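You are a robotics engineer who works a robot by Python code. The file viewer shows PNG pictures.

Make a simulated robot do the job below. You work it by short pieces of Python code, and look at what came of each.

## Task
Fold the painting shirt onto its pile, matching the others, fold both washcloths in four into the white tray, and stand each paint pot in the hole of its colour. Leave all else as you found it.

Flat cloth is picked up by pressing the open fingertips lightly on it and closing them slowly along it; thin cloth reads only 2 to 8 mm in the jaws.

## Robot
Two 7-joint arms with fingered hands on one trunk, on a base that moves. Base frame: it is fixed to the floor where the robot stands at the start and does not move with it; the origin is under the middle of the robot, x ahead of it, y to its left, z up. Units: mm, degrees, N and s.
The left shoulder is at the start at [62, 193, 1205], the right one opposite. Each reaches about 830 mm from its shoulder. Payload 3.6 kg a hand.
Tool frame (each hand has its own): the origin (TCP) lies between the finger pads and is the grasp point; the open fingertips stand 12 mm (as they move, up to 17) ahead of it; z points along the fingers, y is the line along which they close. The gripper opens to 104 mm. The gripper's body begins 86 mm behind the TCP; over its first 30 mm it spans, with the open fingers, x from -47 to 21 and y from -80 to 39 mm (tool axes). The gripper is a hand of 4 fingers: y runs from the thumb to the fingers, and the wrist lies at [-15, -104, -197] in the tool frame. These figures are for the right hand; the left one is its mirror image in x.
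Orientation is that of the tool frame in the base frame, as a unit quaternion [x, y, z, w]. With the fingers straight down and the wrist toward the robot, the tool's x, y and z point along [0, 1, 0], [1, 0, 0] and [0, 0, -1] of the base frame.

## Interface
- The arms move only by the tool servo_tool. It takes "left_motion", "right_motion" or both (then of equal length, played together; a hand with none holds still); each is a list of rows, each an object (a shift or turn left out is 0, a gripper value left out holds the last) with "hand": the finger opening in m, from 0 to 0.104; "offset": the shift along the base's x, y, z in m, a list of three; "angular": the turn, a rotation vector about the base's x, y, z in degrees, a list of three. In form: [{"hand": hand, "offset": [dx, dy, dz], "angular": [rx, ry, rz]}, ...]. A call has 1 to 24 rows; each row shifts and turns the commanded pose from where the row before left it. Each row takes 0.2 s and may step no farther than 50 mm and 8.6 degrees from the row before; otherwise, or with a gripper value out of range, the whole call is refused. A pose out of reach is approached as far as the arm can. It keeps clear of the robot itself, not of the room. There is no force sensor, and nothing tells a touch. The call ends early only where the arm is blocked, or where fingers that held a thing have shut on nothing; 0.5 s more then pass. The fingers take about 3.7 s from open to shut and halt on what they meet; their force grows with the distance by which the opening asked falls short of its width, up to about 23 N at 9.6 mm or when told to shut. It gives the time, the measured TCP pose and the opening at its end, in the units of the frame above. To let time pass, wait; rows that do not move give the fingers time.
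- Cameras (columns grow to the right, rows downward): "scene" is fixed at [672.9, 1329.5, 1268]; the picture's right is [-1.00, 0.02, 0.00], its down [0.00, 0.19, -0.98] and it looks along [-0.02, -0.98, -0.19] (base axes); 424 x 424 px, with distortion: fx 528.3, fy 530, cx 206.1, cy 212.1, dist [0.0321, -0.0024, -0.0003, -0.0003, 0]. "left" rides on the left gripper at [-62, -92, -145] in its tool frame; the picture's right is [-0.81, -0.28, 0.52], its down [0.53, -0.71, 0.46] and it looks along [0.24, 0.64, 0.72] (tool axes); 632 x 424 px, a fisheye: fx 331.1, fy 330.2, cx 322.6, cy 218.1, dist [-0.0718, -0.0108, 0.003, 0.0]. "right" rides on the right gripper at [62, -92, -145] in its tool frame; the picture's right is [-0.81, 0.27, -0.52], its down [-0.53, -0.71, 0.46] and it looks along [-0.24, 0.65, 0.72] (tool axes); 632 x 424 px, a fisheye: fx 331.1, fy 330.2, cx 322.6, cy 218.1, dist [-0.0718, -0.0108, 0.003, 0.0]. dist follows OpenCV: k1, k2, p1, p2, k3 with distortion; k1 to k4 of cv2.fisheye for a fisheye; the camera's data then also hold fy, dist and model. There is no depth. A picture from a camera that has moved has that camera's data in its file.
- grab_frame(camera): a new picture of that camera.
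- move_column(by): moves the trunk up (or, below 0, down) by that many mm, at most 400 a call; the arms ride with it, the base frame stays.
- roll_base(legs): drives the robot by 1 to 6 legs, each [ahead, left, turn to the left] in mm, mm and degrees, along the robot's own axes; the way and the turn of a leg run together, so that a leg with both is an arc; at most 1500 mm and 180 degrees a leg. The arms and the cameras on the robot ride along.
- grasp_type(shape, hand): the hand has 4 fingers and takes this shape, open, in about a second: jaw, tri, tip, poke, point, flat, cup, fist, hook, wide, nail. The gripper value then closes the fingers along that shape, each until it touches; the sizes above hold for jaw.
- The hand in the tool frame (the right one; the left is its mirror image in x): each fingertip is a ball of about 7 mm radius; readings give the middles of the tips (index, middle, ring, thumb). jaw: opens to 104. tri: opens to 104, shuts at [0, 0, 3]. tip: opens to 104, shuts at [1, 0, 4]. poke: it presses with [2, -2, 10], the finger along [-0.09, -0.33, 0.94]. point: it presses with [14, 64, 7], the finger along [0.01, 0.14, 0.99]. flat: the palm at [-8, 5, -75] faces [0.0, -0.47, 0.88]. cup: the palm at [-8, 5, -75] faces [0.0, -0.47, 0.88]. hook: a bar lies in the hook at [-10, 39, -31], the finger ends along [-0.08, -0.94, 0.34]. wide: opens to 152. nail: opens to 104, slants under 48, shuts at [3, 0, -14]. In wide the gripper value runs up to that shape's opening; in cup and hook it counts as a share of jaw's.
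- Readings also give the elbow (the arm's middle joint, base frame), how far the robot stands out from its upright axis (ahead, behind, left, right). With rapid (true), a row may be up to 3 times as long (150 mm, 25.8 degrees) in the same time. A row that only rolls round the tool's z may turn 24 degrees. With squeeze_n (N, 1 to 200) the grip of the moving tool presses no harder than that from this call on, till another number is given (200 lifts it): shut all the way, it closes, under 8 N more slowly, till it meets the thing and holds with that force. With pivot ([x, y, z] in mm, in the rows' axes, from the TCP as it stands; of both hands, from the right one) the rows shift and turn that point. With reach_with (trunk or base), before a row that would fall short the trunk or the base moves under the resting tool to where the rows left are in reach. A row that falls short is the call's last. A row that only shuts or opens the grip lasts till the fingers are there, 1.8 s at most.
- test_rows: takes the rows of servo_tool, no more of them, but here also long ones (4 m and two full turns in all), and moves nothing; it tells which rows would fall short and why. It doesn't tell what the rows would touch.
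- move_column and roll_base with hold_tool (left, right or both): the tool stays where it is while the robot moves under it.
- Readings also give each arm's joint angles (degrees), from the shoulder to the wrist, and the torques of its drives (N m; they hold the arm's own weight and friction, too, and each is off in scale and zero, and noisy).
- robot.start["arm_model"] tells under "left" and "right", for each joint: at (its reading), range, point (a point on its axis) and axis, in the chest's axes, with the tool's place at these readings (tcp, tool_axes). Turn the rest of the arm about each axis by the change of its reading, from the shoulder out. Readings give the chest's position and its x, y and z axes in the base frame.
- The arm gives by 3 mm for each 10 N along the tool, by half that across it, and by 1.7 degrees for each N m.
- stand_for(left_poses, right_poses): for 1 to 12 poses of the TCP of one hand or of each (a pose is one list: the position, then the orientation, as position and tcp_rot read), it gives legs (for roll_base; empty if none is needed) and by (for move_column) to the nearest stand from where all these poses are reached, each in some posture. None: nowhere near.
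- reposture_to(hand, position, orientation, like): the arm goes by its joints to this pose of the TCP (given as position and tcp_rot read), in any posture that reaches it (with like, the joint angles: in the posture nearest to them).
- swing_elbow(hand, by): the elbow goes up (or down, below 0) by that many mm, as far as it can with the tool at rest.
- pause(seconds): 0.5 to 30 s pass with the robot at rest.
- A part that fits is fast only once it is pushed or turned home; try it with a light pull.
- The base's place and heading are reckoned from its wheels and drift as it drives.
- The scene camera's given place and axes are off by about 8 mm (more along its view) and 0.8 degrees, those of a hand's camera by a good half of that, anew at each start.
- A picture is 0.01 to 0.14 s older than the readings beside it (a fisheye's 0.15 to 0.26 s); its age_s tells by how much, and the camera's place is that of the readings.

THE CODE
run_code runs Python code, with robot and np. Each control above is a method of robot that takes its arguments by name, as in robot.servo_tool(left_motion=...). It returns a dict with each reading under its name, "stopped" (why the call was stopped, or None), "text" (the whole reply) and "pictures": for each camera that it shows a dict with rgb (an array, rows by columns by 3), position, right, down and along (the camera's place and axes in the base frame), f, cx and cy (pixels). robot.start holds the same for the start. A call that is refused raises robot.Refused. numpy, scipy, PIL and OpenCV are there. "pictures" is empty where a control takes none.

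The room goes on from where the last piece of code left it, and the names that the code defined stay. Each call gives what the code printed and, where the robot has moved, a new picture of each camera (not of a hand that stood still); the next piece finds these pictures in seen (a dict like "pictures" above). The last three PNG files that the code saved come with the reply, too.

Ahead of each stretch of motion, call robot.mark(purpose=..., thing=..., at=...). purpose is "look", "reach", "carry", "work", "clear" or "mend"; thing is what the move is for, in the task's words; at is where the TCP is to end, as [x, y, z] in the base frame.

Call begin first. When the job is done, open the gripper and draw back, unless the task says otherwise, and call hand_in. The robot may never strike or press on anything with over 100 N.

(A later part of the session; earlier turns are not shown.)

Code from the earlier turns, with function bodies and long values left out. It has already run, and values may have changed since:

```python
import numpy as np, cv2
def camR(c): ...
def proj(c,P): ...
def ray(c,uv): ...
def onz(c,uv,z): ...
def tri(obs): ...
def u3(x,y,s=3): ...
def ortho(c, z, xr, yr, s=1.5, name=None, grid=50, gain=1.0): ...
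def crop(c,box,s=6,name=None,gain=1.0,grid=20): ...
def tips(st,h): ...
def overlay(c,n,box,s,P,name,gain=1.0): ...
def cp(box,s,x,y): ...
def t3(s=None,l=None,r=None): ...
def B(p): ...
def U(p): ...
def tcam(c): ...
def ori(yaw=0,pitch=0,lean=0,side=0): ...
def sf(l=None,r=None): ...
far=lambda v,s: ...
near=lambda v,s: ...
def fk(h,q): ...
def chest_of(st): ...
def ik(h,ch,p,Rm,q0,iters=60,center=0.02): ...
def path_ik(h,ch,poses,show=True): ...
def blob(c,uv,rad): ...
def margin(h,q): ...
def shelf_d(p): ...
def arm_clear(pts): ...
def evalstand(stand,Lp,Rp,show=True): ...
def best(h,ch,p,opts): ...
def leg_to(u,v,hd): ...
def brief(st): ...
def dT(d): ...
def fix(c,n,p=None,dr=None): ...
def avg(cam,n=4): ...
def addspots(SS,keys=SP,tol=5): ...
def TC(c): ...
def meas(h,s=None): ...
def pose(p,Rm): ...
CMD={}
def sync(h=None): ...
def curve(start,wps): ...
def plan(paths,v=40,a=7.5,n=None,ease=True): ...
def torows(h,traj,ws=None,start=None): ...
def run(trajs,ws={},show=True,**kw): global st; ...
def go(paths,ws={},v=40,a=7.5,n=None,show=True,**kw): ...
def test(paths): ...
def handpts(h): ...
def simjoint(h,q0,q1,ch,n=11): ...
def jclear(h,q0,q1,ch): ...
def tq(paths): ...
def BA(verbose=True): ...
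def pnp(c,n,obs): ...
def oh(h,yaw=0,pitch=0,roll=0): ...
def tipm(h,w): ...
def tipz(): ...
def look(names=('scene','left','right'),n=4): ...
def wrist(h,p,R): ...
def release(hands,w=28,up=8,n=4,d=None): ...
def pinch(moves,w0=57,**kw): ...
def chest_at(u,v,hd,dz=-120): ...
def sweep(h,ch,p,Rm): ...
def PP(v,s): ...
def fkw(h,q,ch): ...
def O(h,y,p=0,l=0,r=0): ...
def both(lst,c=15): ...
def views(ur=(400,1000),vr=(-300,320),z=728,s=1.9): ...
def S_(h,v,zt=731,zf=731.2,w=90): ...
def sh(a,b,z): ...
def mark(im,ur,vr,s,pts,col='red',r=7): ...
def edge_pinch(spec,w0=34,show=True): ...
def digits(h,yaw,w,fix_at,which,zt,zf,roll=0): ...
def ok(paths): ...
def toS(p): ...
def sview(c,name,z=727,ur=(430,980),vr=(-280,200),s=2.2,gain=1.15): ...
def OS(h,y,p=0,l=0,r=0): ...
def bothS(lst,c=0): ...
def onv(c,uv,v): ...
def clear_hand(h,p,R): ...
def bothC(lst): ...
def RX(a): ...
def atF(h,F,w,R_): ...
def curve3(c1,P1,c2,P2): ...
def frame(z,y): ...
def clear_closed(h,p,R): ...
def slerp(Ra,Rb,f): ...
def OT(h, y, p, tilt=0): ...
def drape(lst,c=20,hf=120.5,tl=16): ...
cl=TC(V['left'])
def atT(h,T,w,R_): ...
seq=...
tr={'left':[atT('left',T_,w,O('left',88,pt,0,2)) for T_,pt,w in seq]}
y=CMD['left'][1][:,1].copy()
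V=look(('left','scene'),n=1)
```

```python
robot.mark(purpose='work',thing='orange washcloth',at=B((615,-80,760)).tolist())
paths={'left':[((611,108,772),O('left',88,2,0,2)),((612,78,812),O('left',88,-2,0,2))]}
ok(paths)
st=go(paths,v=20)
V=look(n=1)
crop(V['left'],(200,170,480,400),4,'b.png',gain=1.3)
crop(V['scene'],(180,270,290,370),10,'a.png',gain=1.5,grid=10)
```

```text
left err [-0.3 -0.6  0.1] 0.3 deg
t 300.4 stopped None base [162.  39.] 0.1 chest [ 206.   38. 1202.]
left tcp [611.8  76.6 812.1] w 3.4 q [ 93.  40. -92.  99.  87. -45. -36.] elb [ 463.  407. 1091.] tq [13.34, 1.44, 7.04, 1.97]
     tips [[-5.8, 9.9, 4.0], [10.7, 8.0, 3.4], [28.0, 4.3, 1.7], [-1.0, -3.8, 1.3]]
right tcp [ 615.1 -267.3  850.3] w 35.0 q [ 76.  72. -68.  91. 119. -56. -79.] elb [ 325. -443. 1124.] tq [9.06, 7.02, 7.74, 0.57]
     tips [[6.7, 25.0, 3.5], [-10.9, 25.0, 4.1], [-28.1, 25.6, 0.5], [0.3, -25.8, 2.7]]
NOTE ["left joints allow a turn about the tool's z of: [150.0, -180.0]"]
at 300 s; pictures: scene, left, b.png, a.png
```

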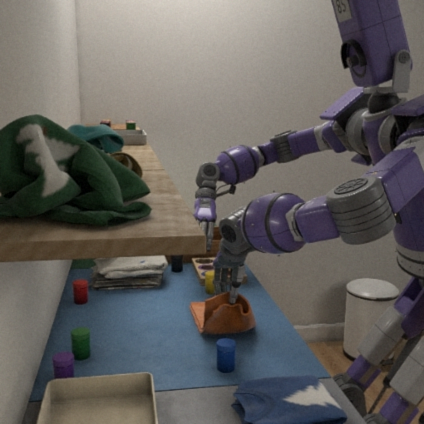

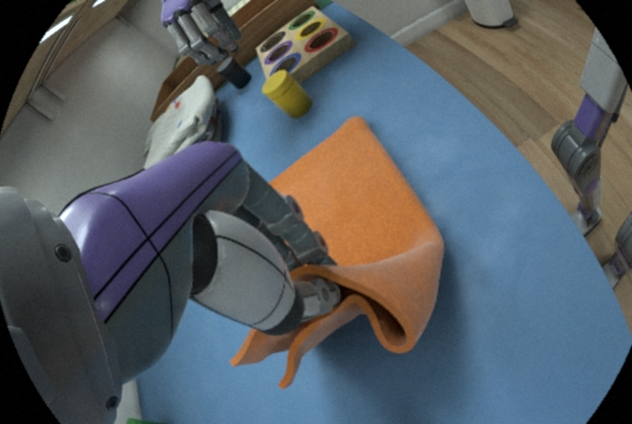

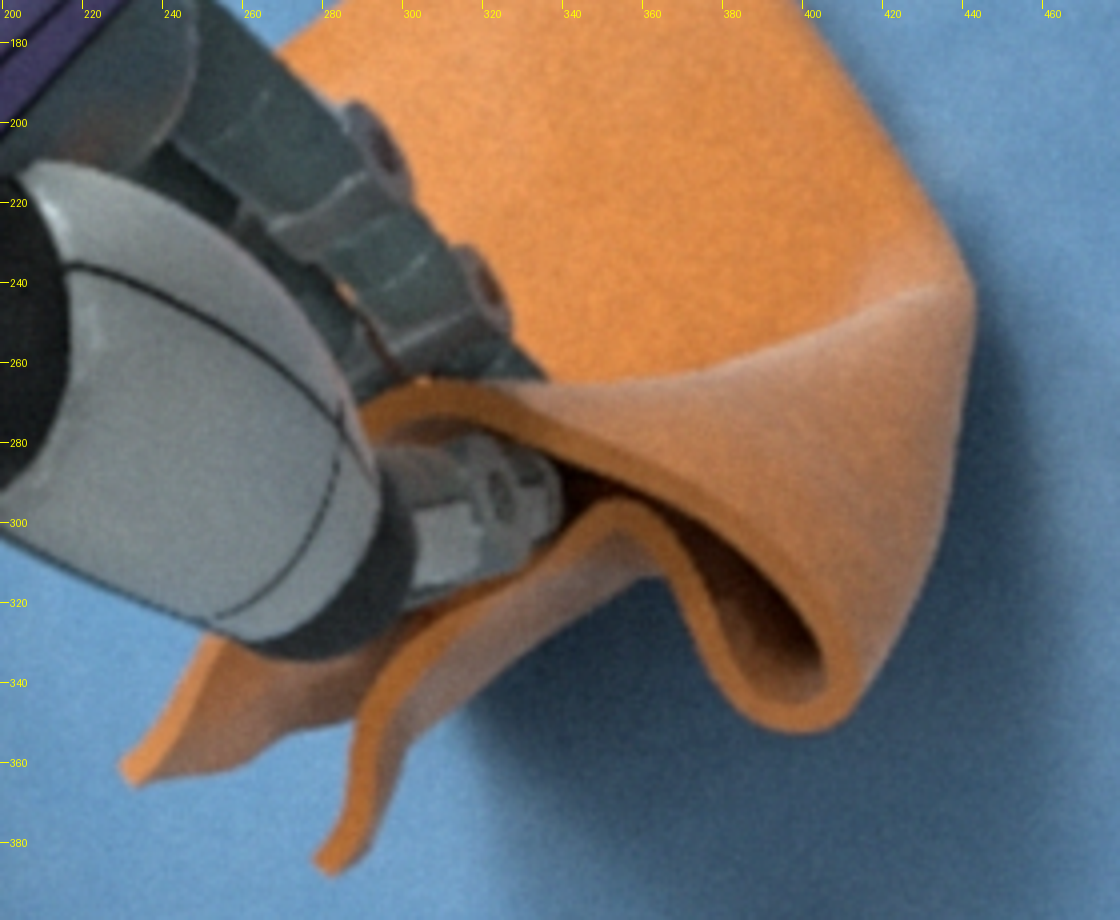

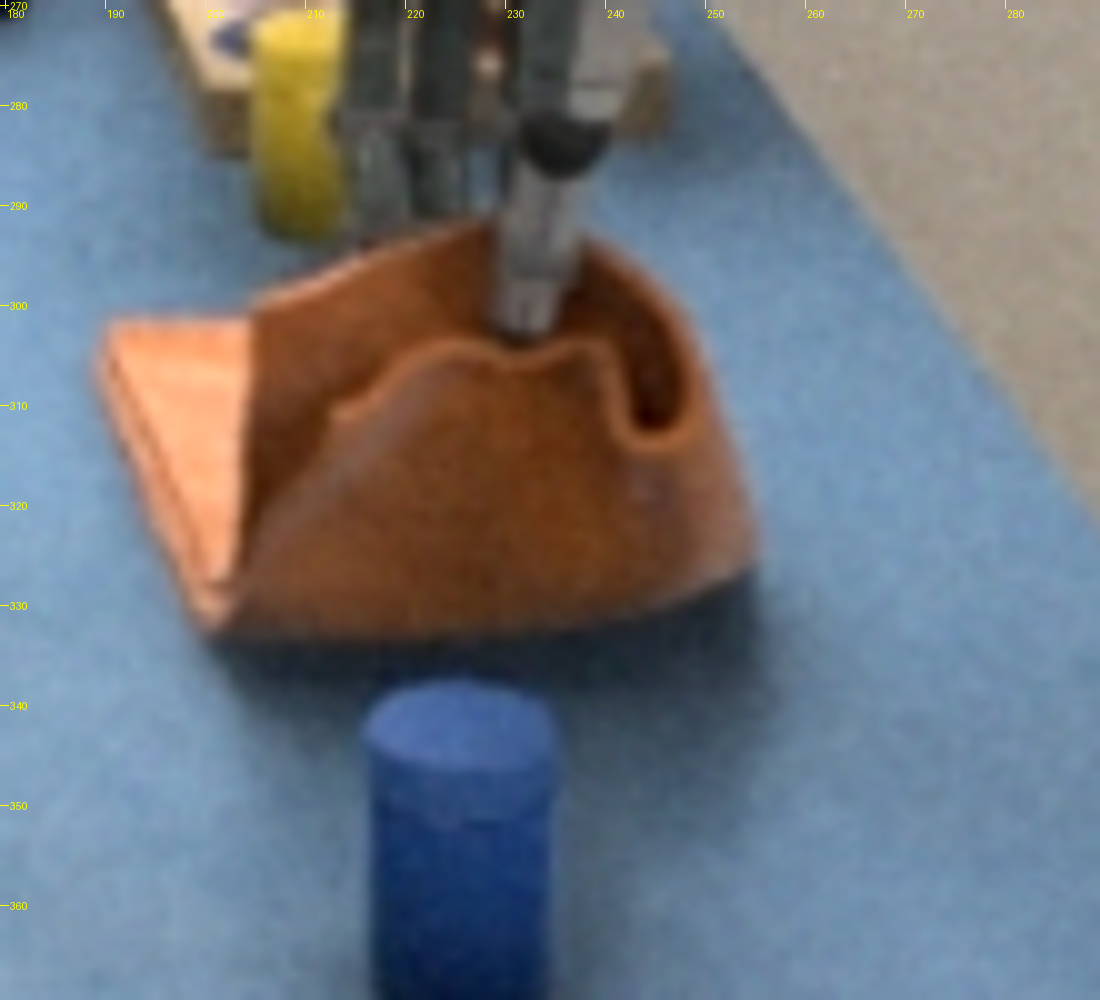

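```python
paths={'left':[((612.5,35,832),O('left',88,-6,0,2)),((613.5,-15,822),O('left',88,-11,0,2)),((614.5,-55,792),O('left',88,-15,0,2)),((615,-78,768),O('left',88,-18,0,2))]}
ok(paths)
st=go(paths,v=24)
st=robot.pause(seconds=0.5)
V=look(n=2)
crop(V['left'],(200,130,520,424),3.5,'b.png',gain=1.3)
crop(V['scene'],(170,260,280,350),10,'a.png',gain=1.5,grid=10)
crop(V['right'],(180,60,380,260),5,'c.png',gain=1.3)
```

```text
left err [-0.3 -1.1  0.1] 0.1 deg
t 302.7 stopped None base [162.  40.] 0.1 chest [ 206.   38. 1202.]
left tcp [614.9 -79.9 768.1] w 1.7 q [  95.    2. -100.   71.   77.  -55.  -18.] elb [ 515.  213. 1076.] tq [15.2, -1.55, 6.16, 1.96]
     tips [[-5.8, 9.9, 4.0], [11.1, 7.1, 2.4], [27.2, 3.4, 1.0], [-0.9, -5.0, 1.9]]
right tcp [ 615.2 -267.3  850.4] w 35.0 q [ 76.  72. -68.  91. 119. -56. -79.] elb [ 325. -443. 1124.] tq [8.88, 6.91, 7.84, 0.41]
     tips [[6.7, 25.0, 3.5], [-10.9, 25.0, 4.1], [-28.1, 25.6, 0.5], [0.3, -25.8, 2.7]]
NOTE ["left joints allow a turn about the tool's z of: [40.0, -120.0]"]
Traceback (most recent call last):
  File "code145", line 7, in <module>
    crop(V['left'],(200,130,520,424),3.5,'b.png',gain=1.3)
    ~~~~^^^^^^^^^^^^^^^^^^^^^^^^^^^^^^^^^^^^^^^^^^^^^^^^^^
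TypeError: 'float' object cannot be interpreted as an integer
at 303 s; pictures: scene, left
```

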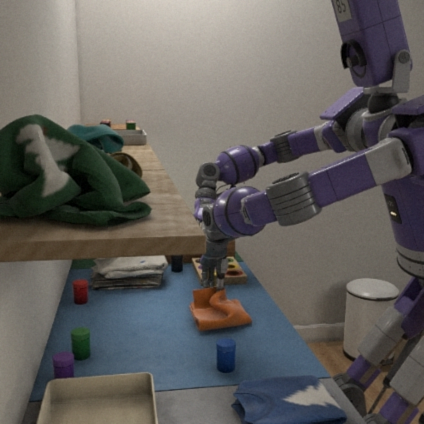

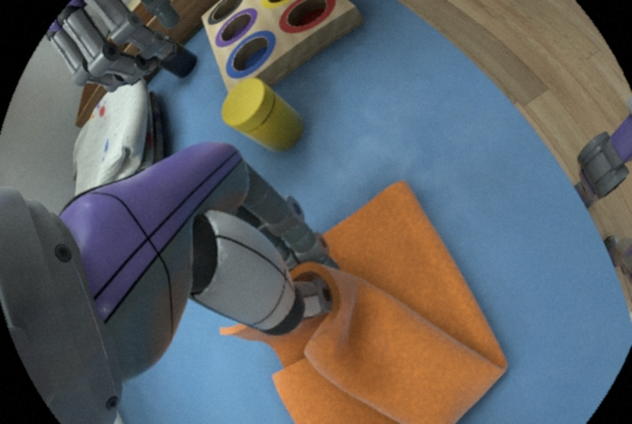

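```python
crop(V['left'],(200,160,520,424),4,'b.png',gain=1.3)
crop(V['scene'],(170,260,280,350),10,'a.png',gain=1.5,grid=10)
crop(V['right'],(180,60,380,260),5,'c.png',gain=1.3)
```

```text
at 303 s; pictures: b.png, a.png, c.png
```

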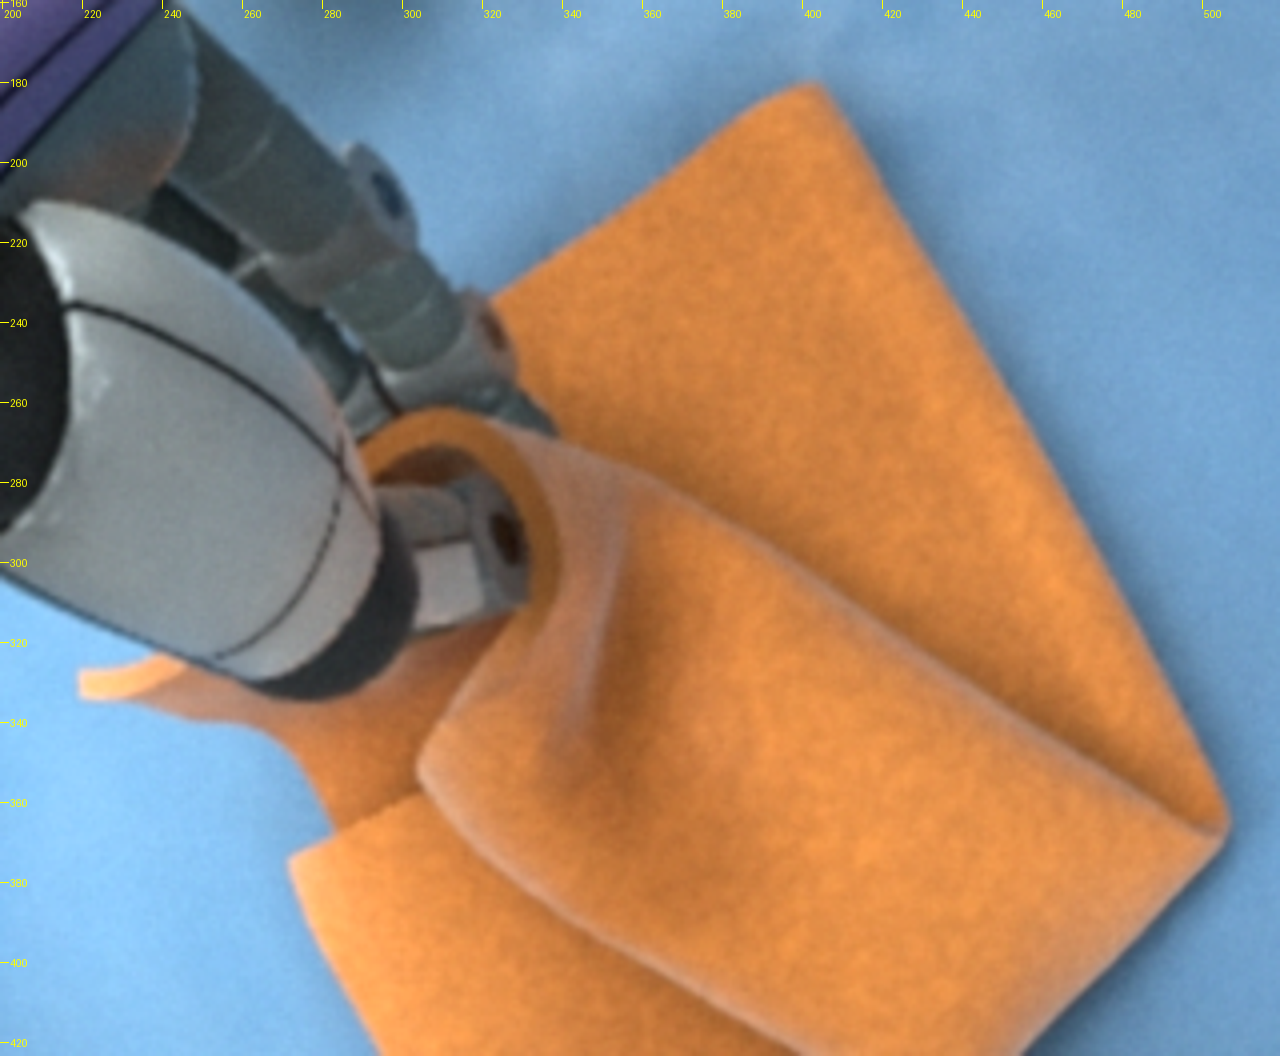

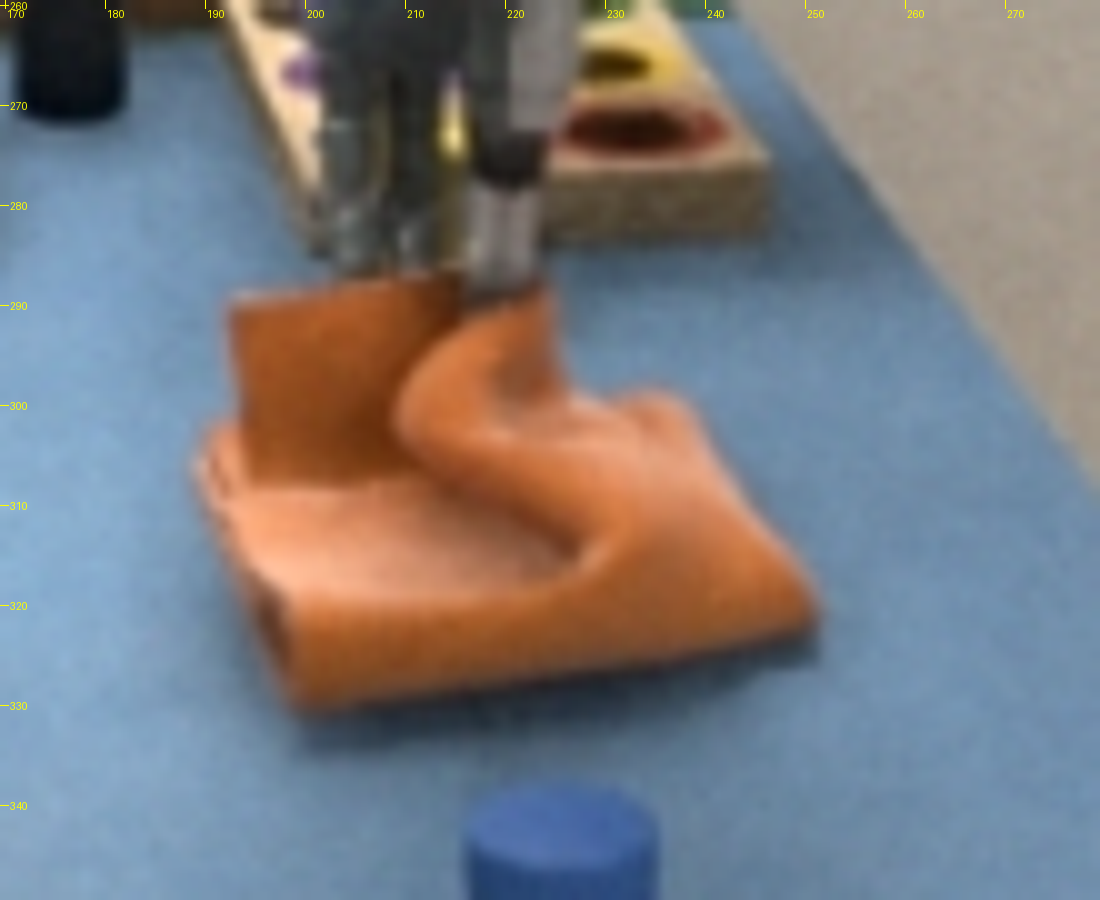

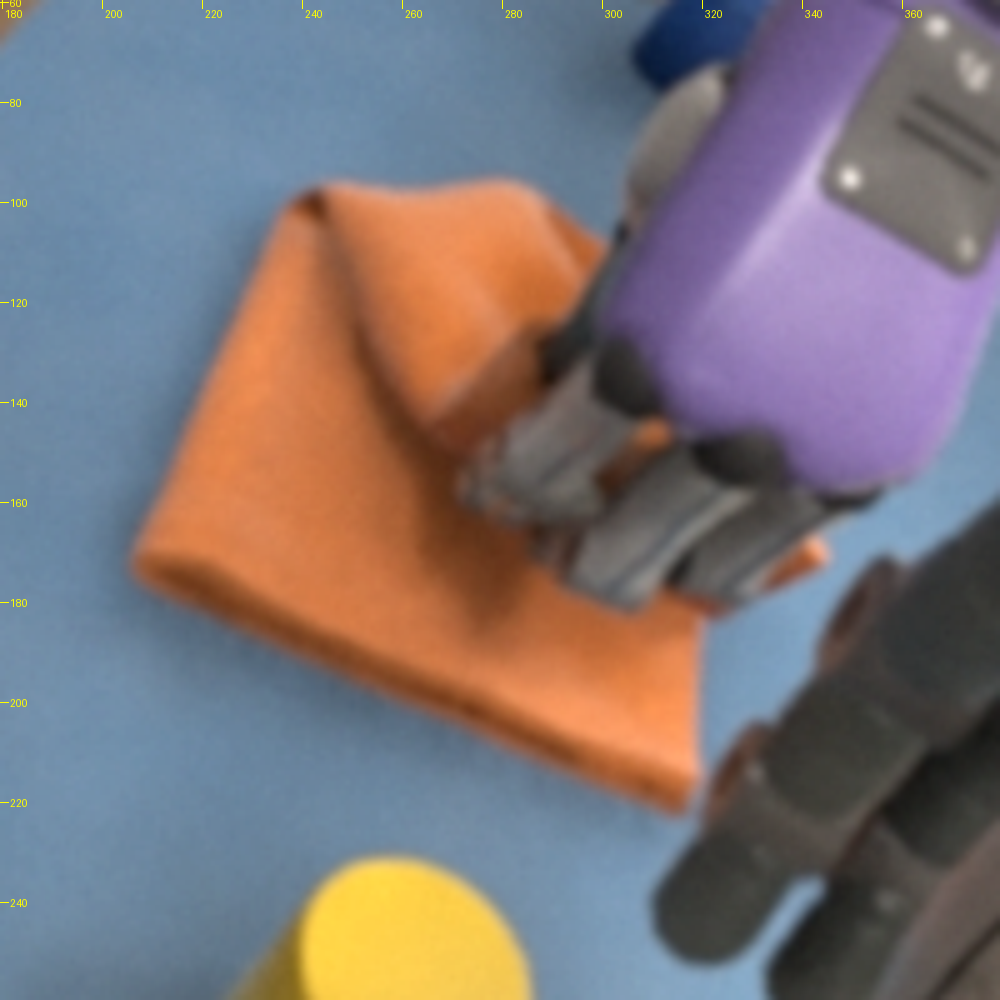

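```python
cl=TC(V['left']); cr=TC(V['right']); cs=TC(V['scene'])
print('rolled',tri([(cl,(304,352)),(cs,(209,301))]))
print('outer far',tri([(cl,(271.5,374)),(cs,(193.5,308))]))
print('inner far',tri([(cl,(219,330)),(cs,(192.3,289.5)),(cr,(345,170))]))
print('fold near',tri([(cl,(506,367)),(cs,(251,320.5)),(cr,(240,98))]))
print('fold far',onz(cs,(198.5,330.5),724),onz(cs,(197,319),750))
print('base near right',tri([(cl,(403,180)),(cr,(206,173))]))
ortho(cl,742,(500,760),(-180,100),3.6,'b.png',grid=20,gain=1.3)
```

```text
rolled (array([644. , -49.7, 763.6]), [0.9208523598077899, 0.20585529844356315])
outer far (array([684.9, -44.9, 748.8]), [0.4681766032160386, 0.1255028166005447])
inner far (array([682.1, -80.9, 784.7]), [0.47593997271166827, 0.4061741420842442, 1.2325800740962087])
fold near (array([546.6,  17.5, 732.5]), [0.5968754944706134, 0.4948940447929153, 1.0714560301110385])
fold far [683.4  37.7 724. ] [685.9  28.8 750. ]
base near right (array([ 547.8, -122.3,  726. ]), [1.6286315738045114, 1.0246604161224844])
at 303 s; pictures: b.png
```

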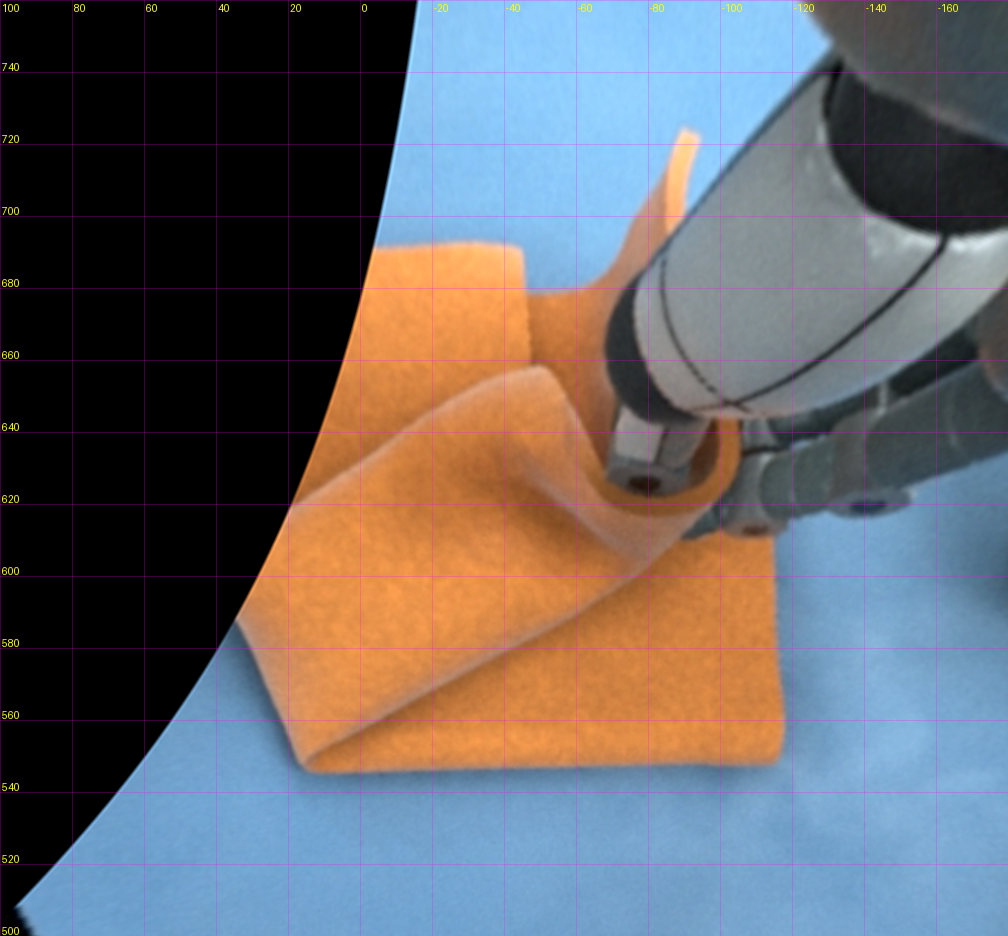

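```python
robot.mark(purpose='clear',thing='orange washcloth',at=B((612,-95,820)).tolist())
T0=CMD['left'][0]+CMD['left'][1]@np.array([0,-6,3.])
seq=[((0,-3,-6),-18,0),((0,-4,-7),-16,14),((0,-6,-6),-13,24),((-2,-16,-2),-9,26),((-4,-24,12),-5,26),((-4,-20,36),0,26),((-4,-5,58),2,30)]
tr={'left':[atT('left',T0+np.array(d),max(w,0),O('left',88,pt,0,2)) if w else (CMD['left'][0]+np.array(d),CMD['left'][1]) for d,pt,w in seq]}
st=run(tr,{'left':[s[2] for s in seq]})
st=robot.pause(seconds=0.5)
V=look(n=2)
crop(V['left'],(220,150,520,424),4,'b.png',gain=1.3)
crop(V['scene'],(170,260,280,350),10,'a.png',gain=1.5,grid=10)
crop(V['right'],(180,60,380,260),5,'c.png',gain=1.3)
```

```text
left err [-0.2 -1.2  0.5] 0.3 deg
t 305.4 stopped None base [162.  39.] 0.1 chest [ 207.   38. 1201.]
left tcp [ 611.5 -100.7  829.3] w 28.7 q [ 94.  14. -92.  86.  79. -44. -19.] elb [ 512.  277. 1075.] tq [14.59, -1.61, 7.17, 2.04]
     tips [[-6.1, 21.6, 3.7], [10.8, 22.6, 3.9], [27.9, 21.3, 1.7], [-0.1, -23.2, 3.3]]
right tcp [ 615.  -267.6  850.1] w 35.0 q [ 76.  72. -68.  91. 119. -56. -79.] elb [ 325. -443. 1123.] tq [9.56, 6.7, 7.79, 0.77]
     tips [[6.7, 25.0, 3.5], [-10.9, 25.0, 4.1], [-28.1, 25.6, 0.5], [0.3, -25.8, 2.7]]
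NOTE ["left joints allow a turn about the tool's z of: [80.0, -130.0]"]
at 306 s; pictures: scene, left, b.png, a.png, c.png
```

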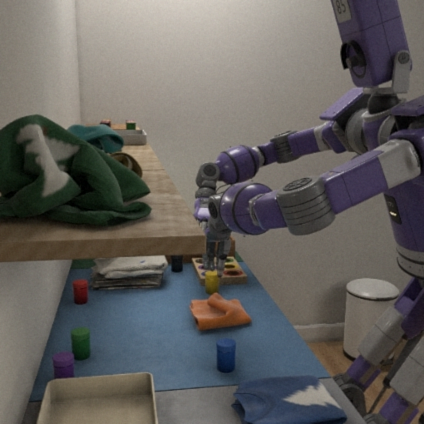

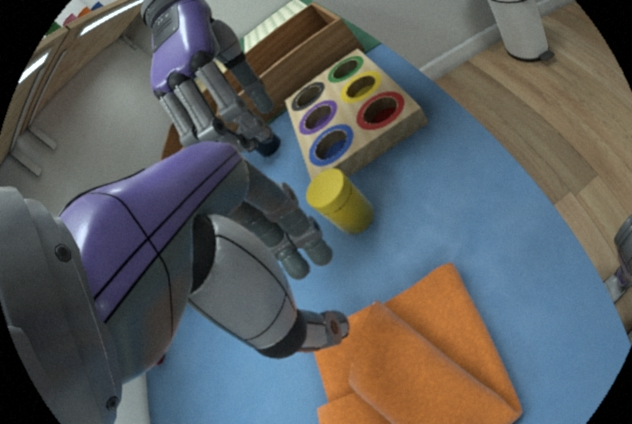

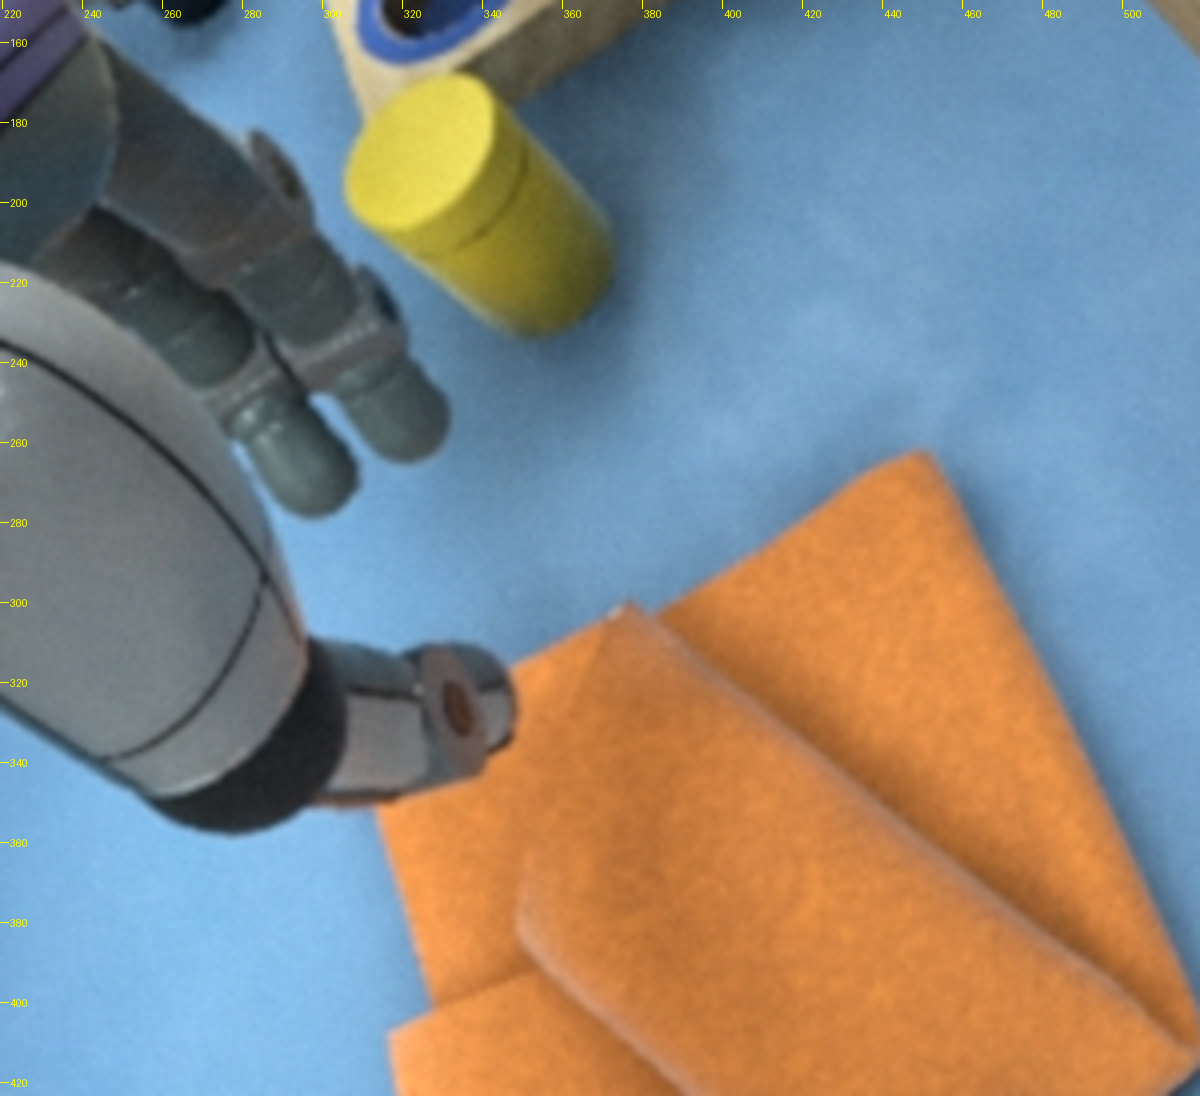

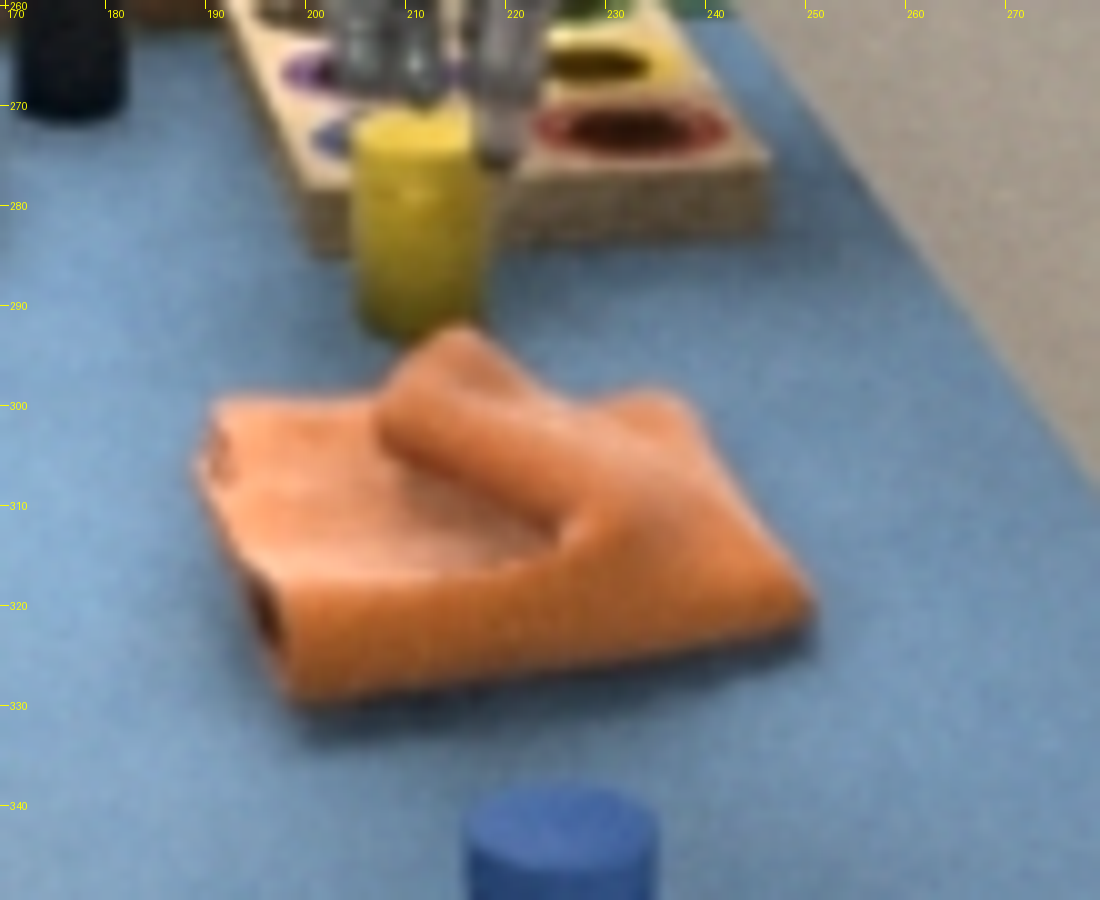

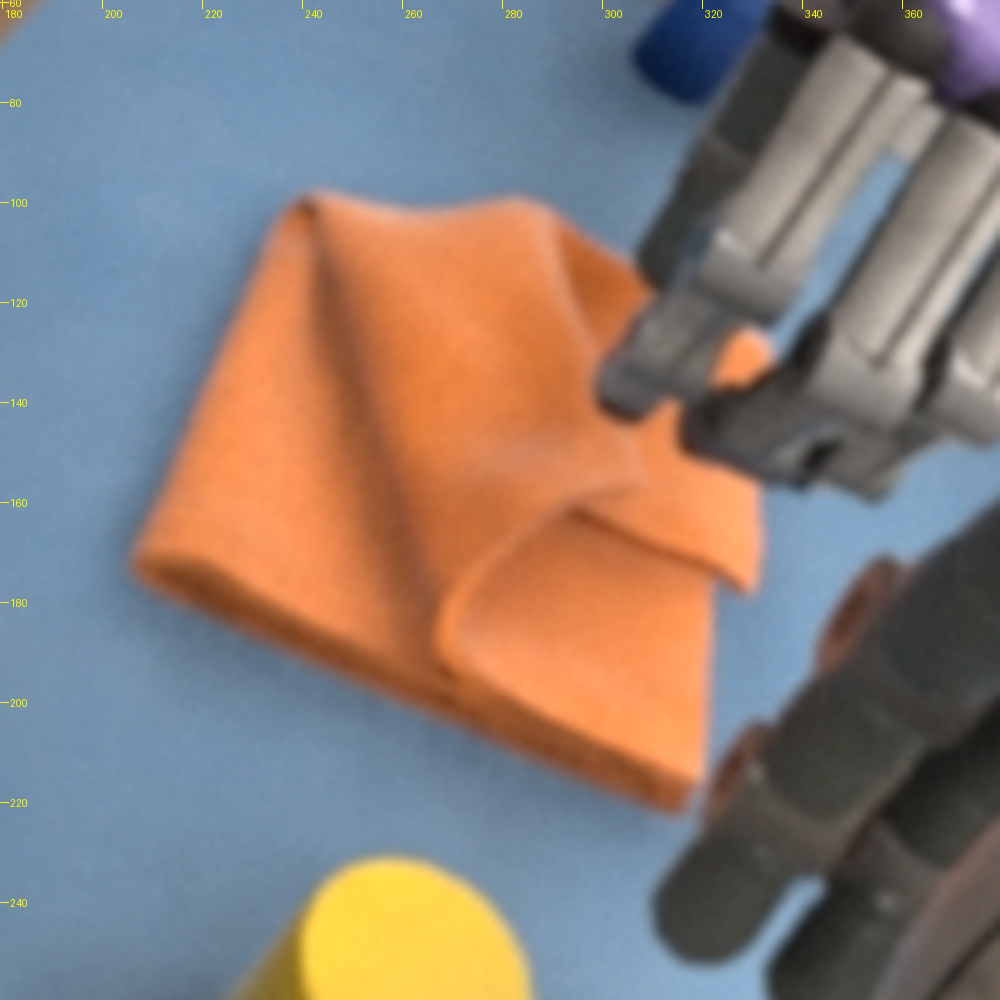

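```python
cl=TC(V['left']); cr=TC(V['right']); cs=TC(V['scene'])
print('apex',tri([(cl,(349,380)),(cr,(308,155)),(cs,(207,302))]))
print('curl top',tri([(cl,(374,302)),(cr,(268,184)),(cs,(215.5,292.3))]))
print('outer far',tri([(cl,(316.5,408)),(cr,(330,178.5))]))
print('roll root',tri([(cr,(285,99)),(cs,(228,310))]))
print('outer edge mid',curve3(cr,[(320,173),(305,166),(296,162)],cl,[(316.5,408),(335,399),(353,392),(365,387)]))
ortho(cr,760,(500,760),(-180,100),3.6,'b.png',grid=20,gain=1.3);ortho(cl,760,(500,760),(-180,100),3.6,'a.png',grid=20,gain=1.3)
```

```text
apex (array([646.3, -59.7, 758.8]), [2.724229242995491, 1.859923886154408, 0.7901515918203849])
curl top (array([ 611.7, -118.4,  753.6]), [6.764470880796662, 4.894534257322691, 2.3773890013766454])
outer far (array([692. , -52.4, 740.1]), [1.182710985685638, 0.807316321295064])
roll root (array([602. ,  18.4, 763.9]), [3.7066306824066544, 2.013635156718316])
outer edge mid [[674.6 -54.7 741.4]
 [652.9 -55.7 740.6]
 [642.8 -55.7 740.6]]
at 306 s; pictures: b.png, a.png
```

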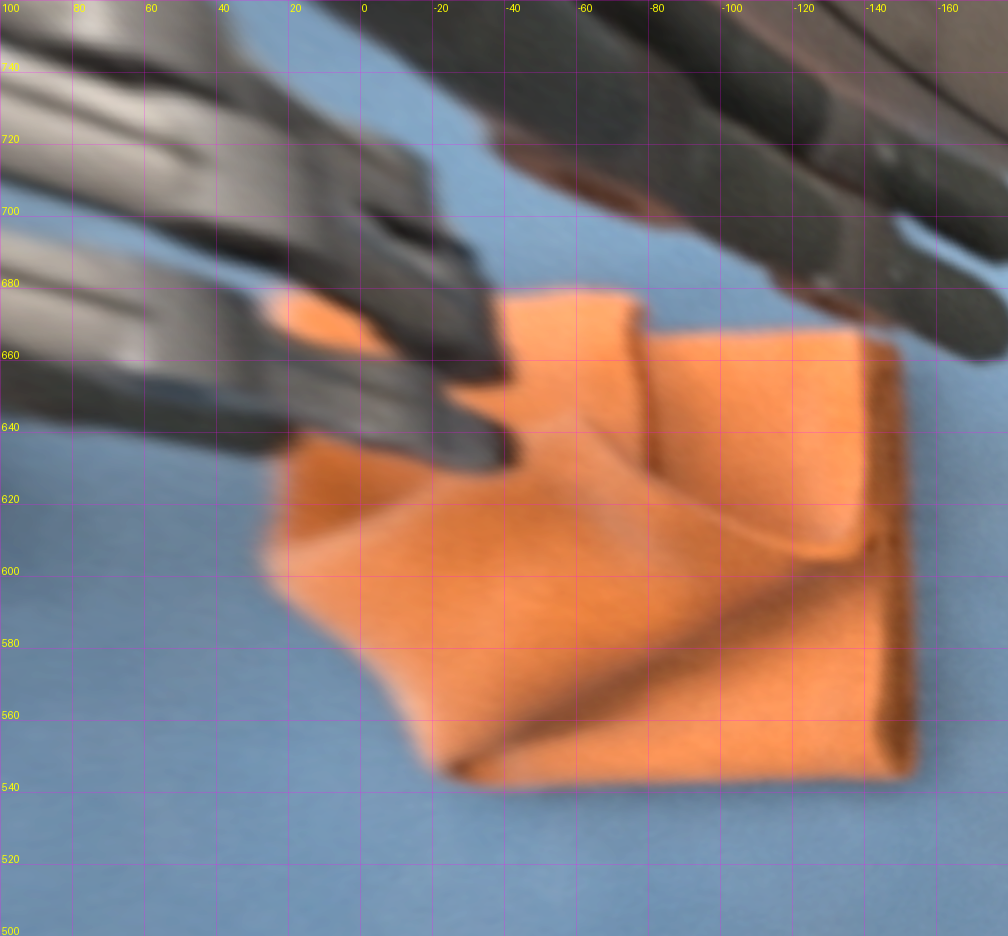

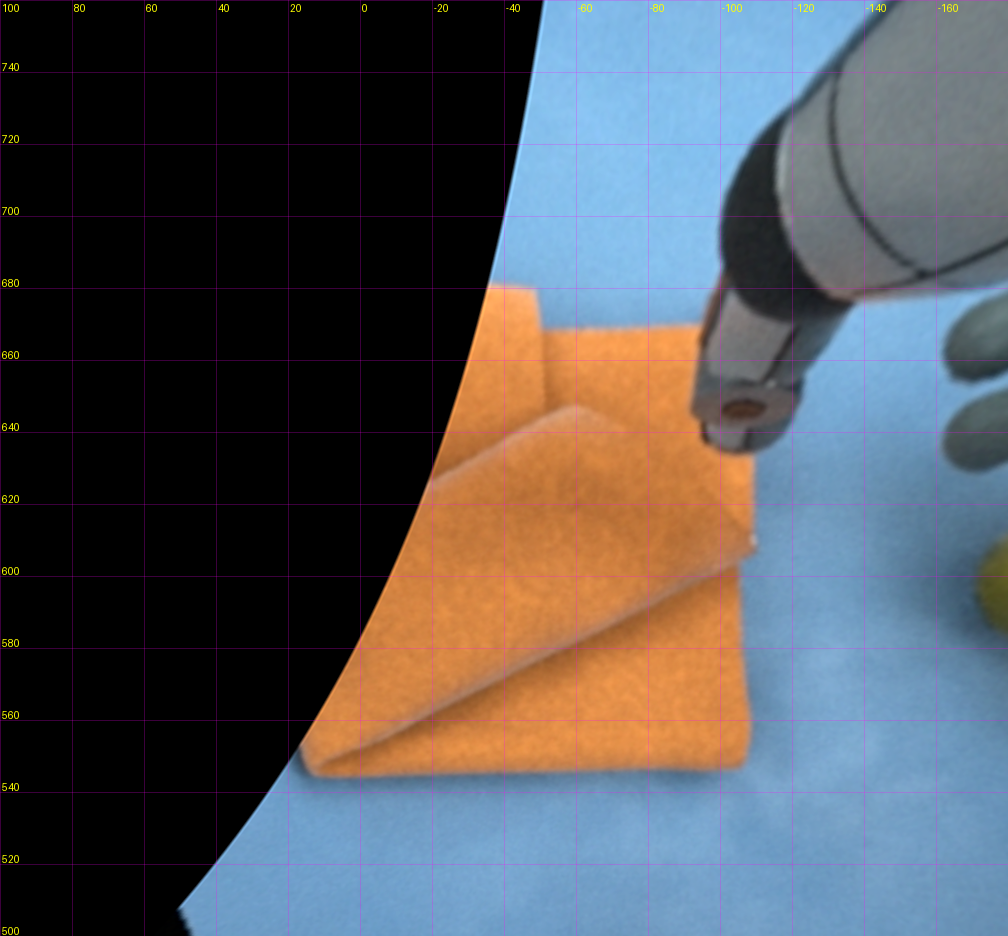

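```python
g=digits('right',29,29,(614,-55),'t',756,750.5,roll=0); print(g[0])
robot.mark(purpose='mend',thing='orange washcloth',at=B(g[0]).tolist())
paths={'left':[((622,0,850),O('left',80,4,0,2)),((635,110,860),O('left',70,6,0,2)),((640,160,862),O('left',66,6,0,2)),((640,165,862),O('left',65,6,0,2))],
       'right':[((618,-225,848),O('right',68,2,0,2)),((626,-130,825),O('right',48,-2,0,1)),(g[0]+[0,-6,38],O('right',32,-6,0,0)),(g[0]+[0,0,22],g[1])]}
ok(paths)
st=go(paths,{'right':29},v=40,a=8.3,show=False)
st=go({'right':[g]},v=12)
tipz()
V=look(n=1)
crop(V['right'],(200,180,420,380),5,'c.png',gain=1.4)
crop(V['left'],(300,60,560,260),4,'b.png',gain=1.4)
```

```text
[633.4 -44.2 756.8]
right err [-0.  -1.5 -0.2] 0.2 deg
t 309.0 stopped None base [162.  39.] 0.1 chest [ 207.   38. 1201.]
left tcp [640.3 163.3 862.3] w 28.7 q [ 92.  58. -86. 108.  86. -36. -23.] elb [ 399.  481. 1116.] tq [12.08, 2.84, 7.09, 1.81]
     tips [[-6.1, 21.6, 3.7], [10.8, 22.6, 3.9], [27.9, 21.3, 1.7], [-0.1, -23.2, 3.3]]
right tcp [633.5 -46.5 756.6] w 28.5 q [ 74.  41. -79. 104.  36. -56.  41.] elb [ 417. -339. 1028.] tq [11.05, 1.49, 7.11, 2.46]
     tips [[5.7, 22.0, 4.5], [-10.8, 21.0, 4.0], [-28.0, 22.1, -0.7], [0.3, -21.8, 3.3]]
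NOTE ["right joints allow a turn about the tool's z of: [150.0, -170.0]"]
left [860.7 861.2 863.9 856.6] [12.08, 2.84, 7.09, 1.81, 0.32, 0.7, -0.03]
right [749.8 750.4 754.9 755.7] [11.05, 1.49, 7.11, 2.46, -0.55, 0.57, -0.13]
at 309 s; pictures: scene, right, left, c.png, b.png
```

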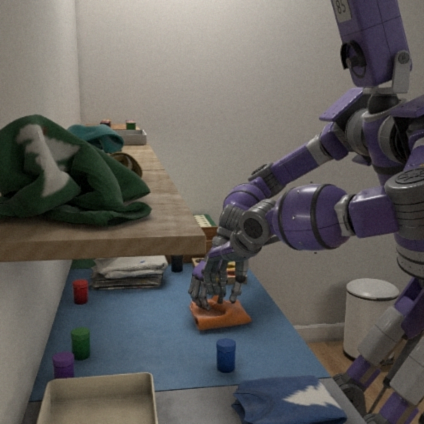

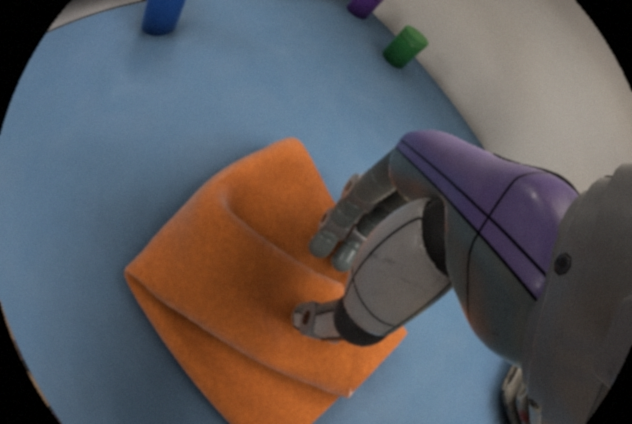

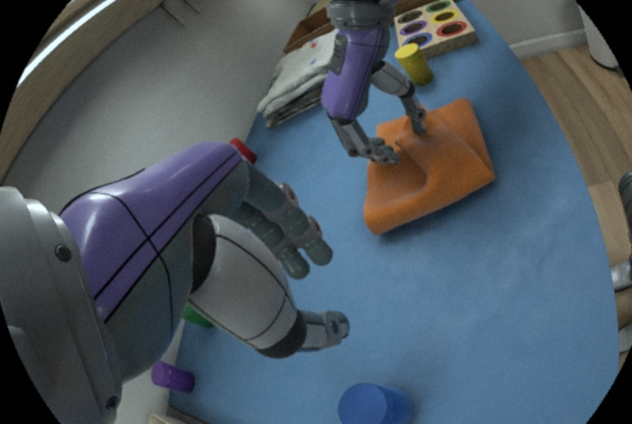

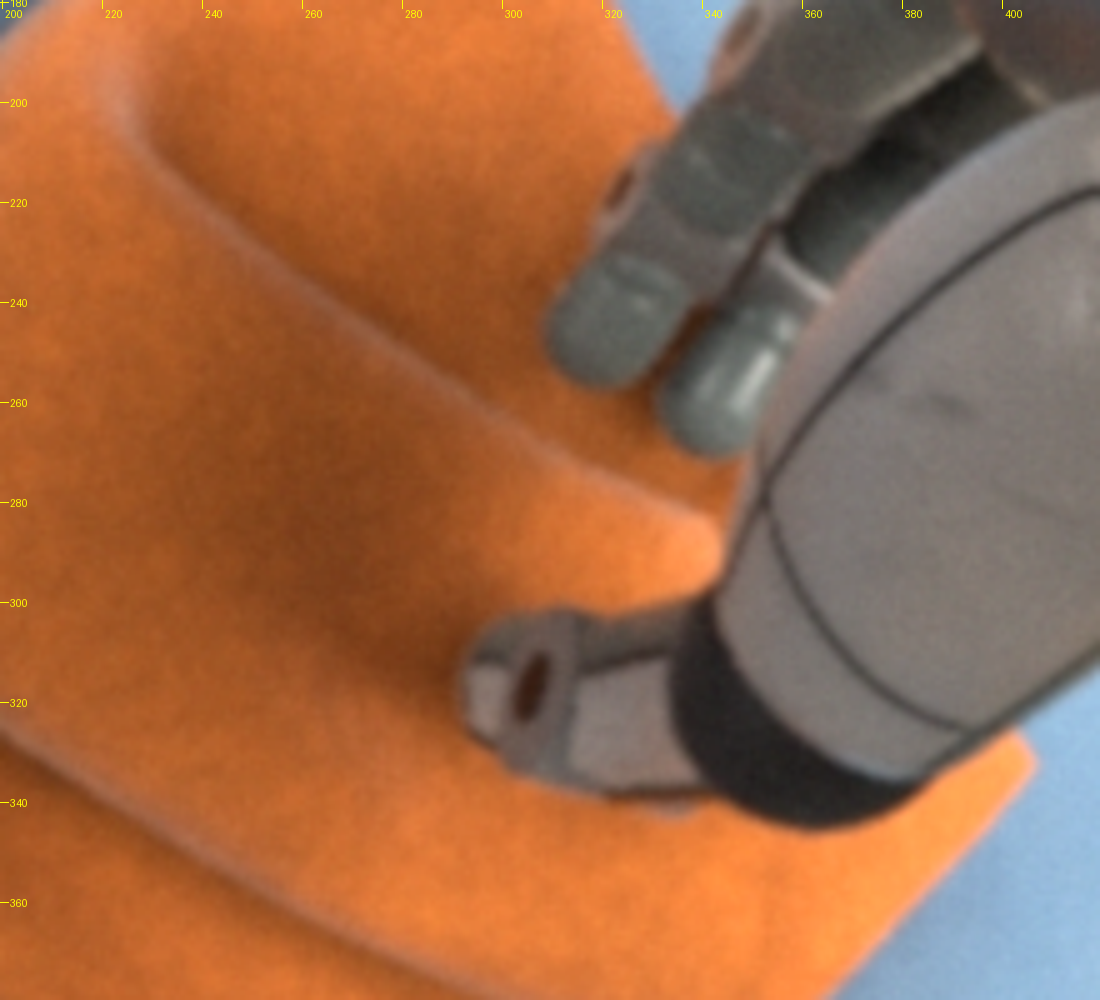

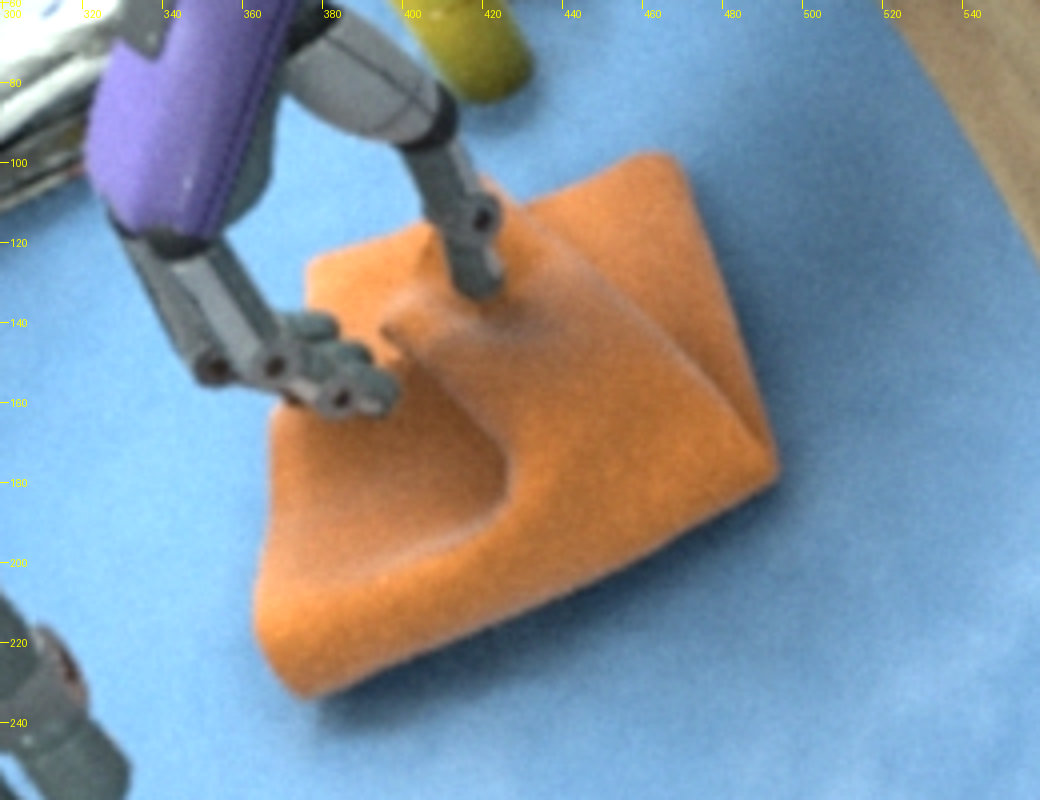

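```python
y=CMD['right'][1][:,1]
st=pinch({'right':-y*8+np.array([0,0,-3])},w0=29,show=False)
print(st['right_width'],st['right_fingertips'],CMD['right'][0])
paths={'right':[((620,-52,775),O('right',27,-6)),((597,-72,797),O('right',18,-2)),((575,-90,790),O('right',10,5)),((563,-100,768),O('right',5,10))]}
ok(paths)
st=go(paths,v=20)
st=robot.pause(seconds=0.5)
V=look(n=2)
crop(V['right'],(130,130,430,400),4,'c.png',gain=1.4)
crop(V['left'],(300,40,560,260),4,'b.png',gain=1.4)
crop(V['scene'],(170,260,280,350),10,'a.png',gain=1.5,grid=10)
```

```text
0.0 [[5.5, 7.1, 5.1], [-11.7, 4.7, 5.2], [-27.8, 0.6, 0.9], [-0.7, -11.6, 3.7]] [626.5 -48.1 754.6]
right err [-0.3 -1.6 -0.4] 0.5 deg
t 312.8 stopped None base [162.  39.] 0.1 chest [ 207.   38. 1201.]
left tcp [640.2 163.4 862.3] w 28.7 q [ 92.  58. -86. 108.  86. -36. -23.] elb [ 399.  480. 1117.] tq [12.32, 3.0, 7.06, 1.82]
     tips [[-6.1, 21.6, 3.7], [10.8, 22.6, 3.9], [27.9, 21.3, 1.7], [-0.1, -23.2, 3.3]]
right tcp [ 562.8 -102.4  767.6] w 0.0 q [ 53.  54. -76. 127.  -8. -66.  81.] elb [ 324. -391. 1013.] tq [6.42, 5.04, 4.98, 3.33]
     tips [[7.1, 5.0, 5.2], [-11.2, 4.0, 5.3], [-28.3, 0.3, 0.6], [-0.3, -8.8, 4.2]]
NOTE ["right joints allow a turn about the tool's z of: [110.0, -70.0]"]
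at 313 s; pictures: scene, right, c.png, b.png, a.png
```

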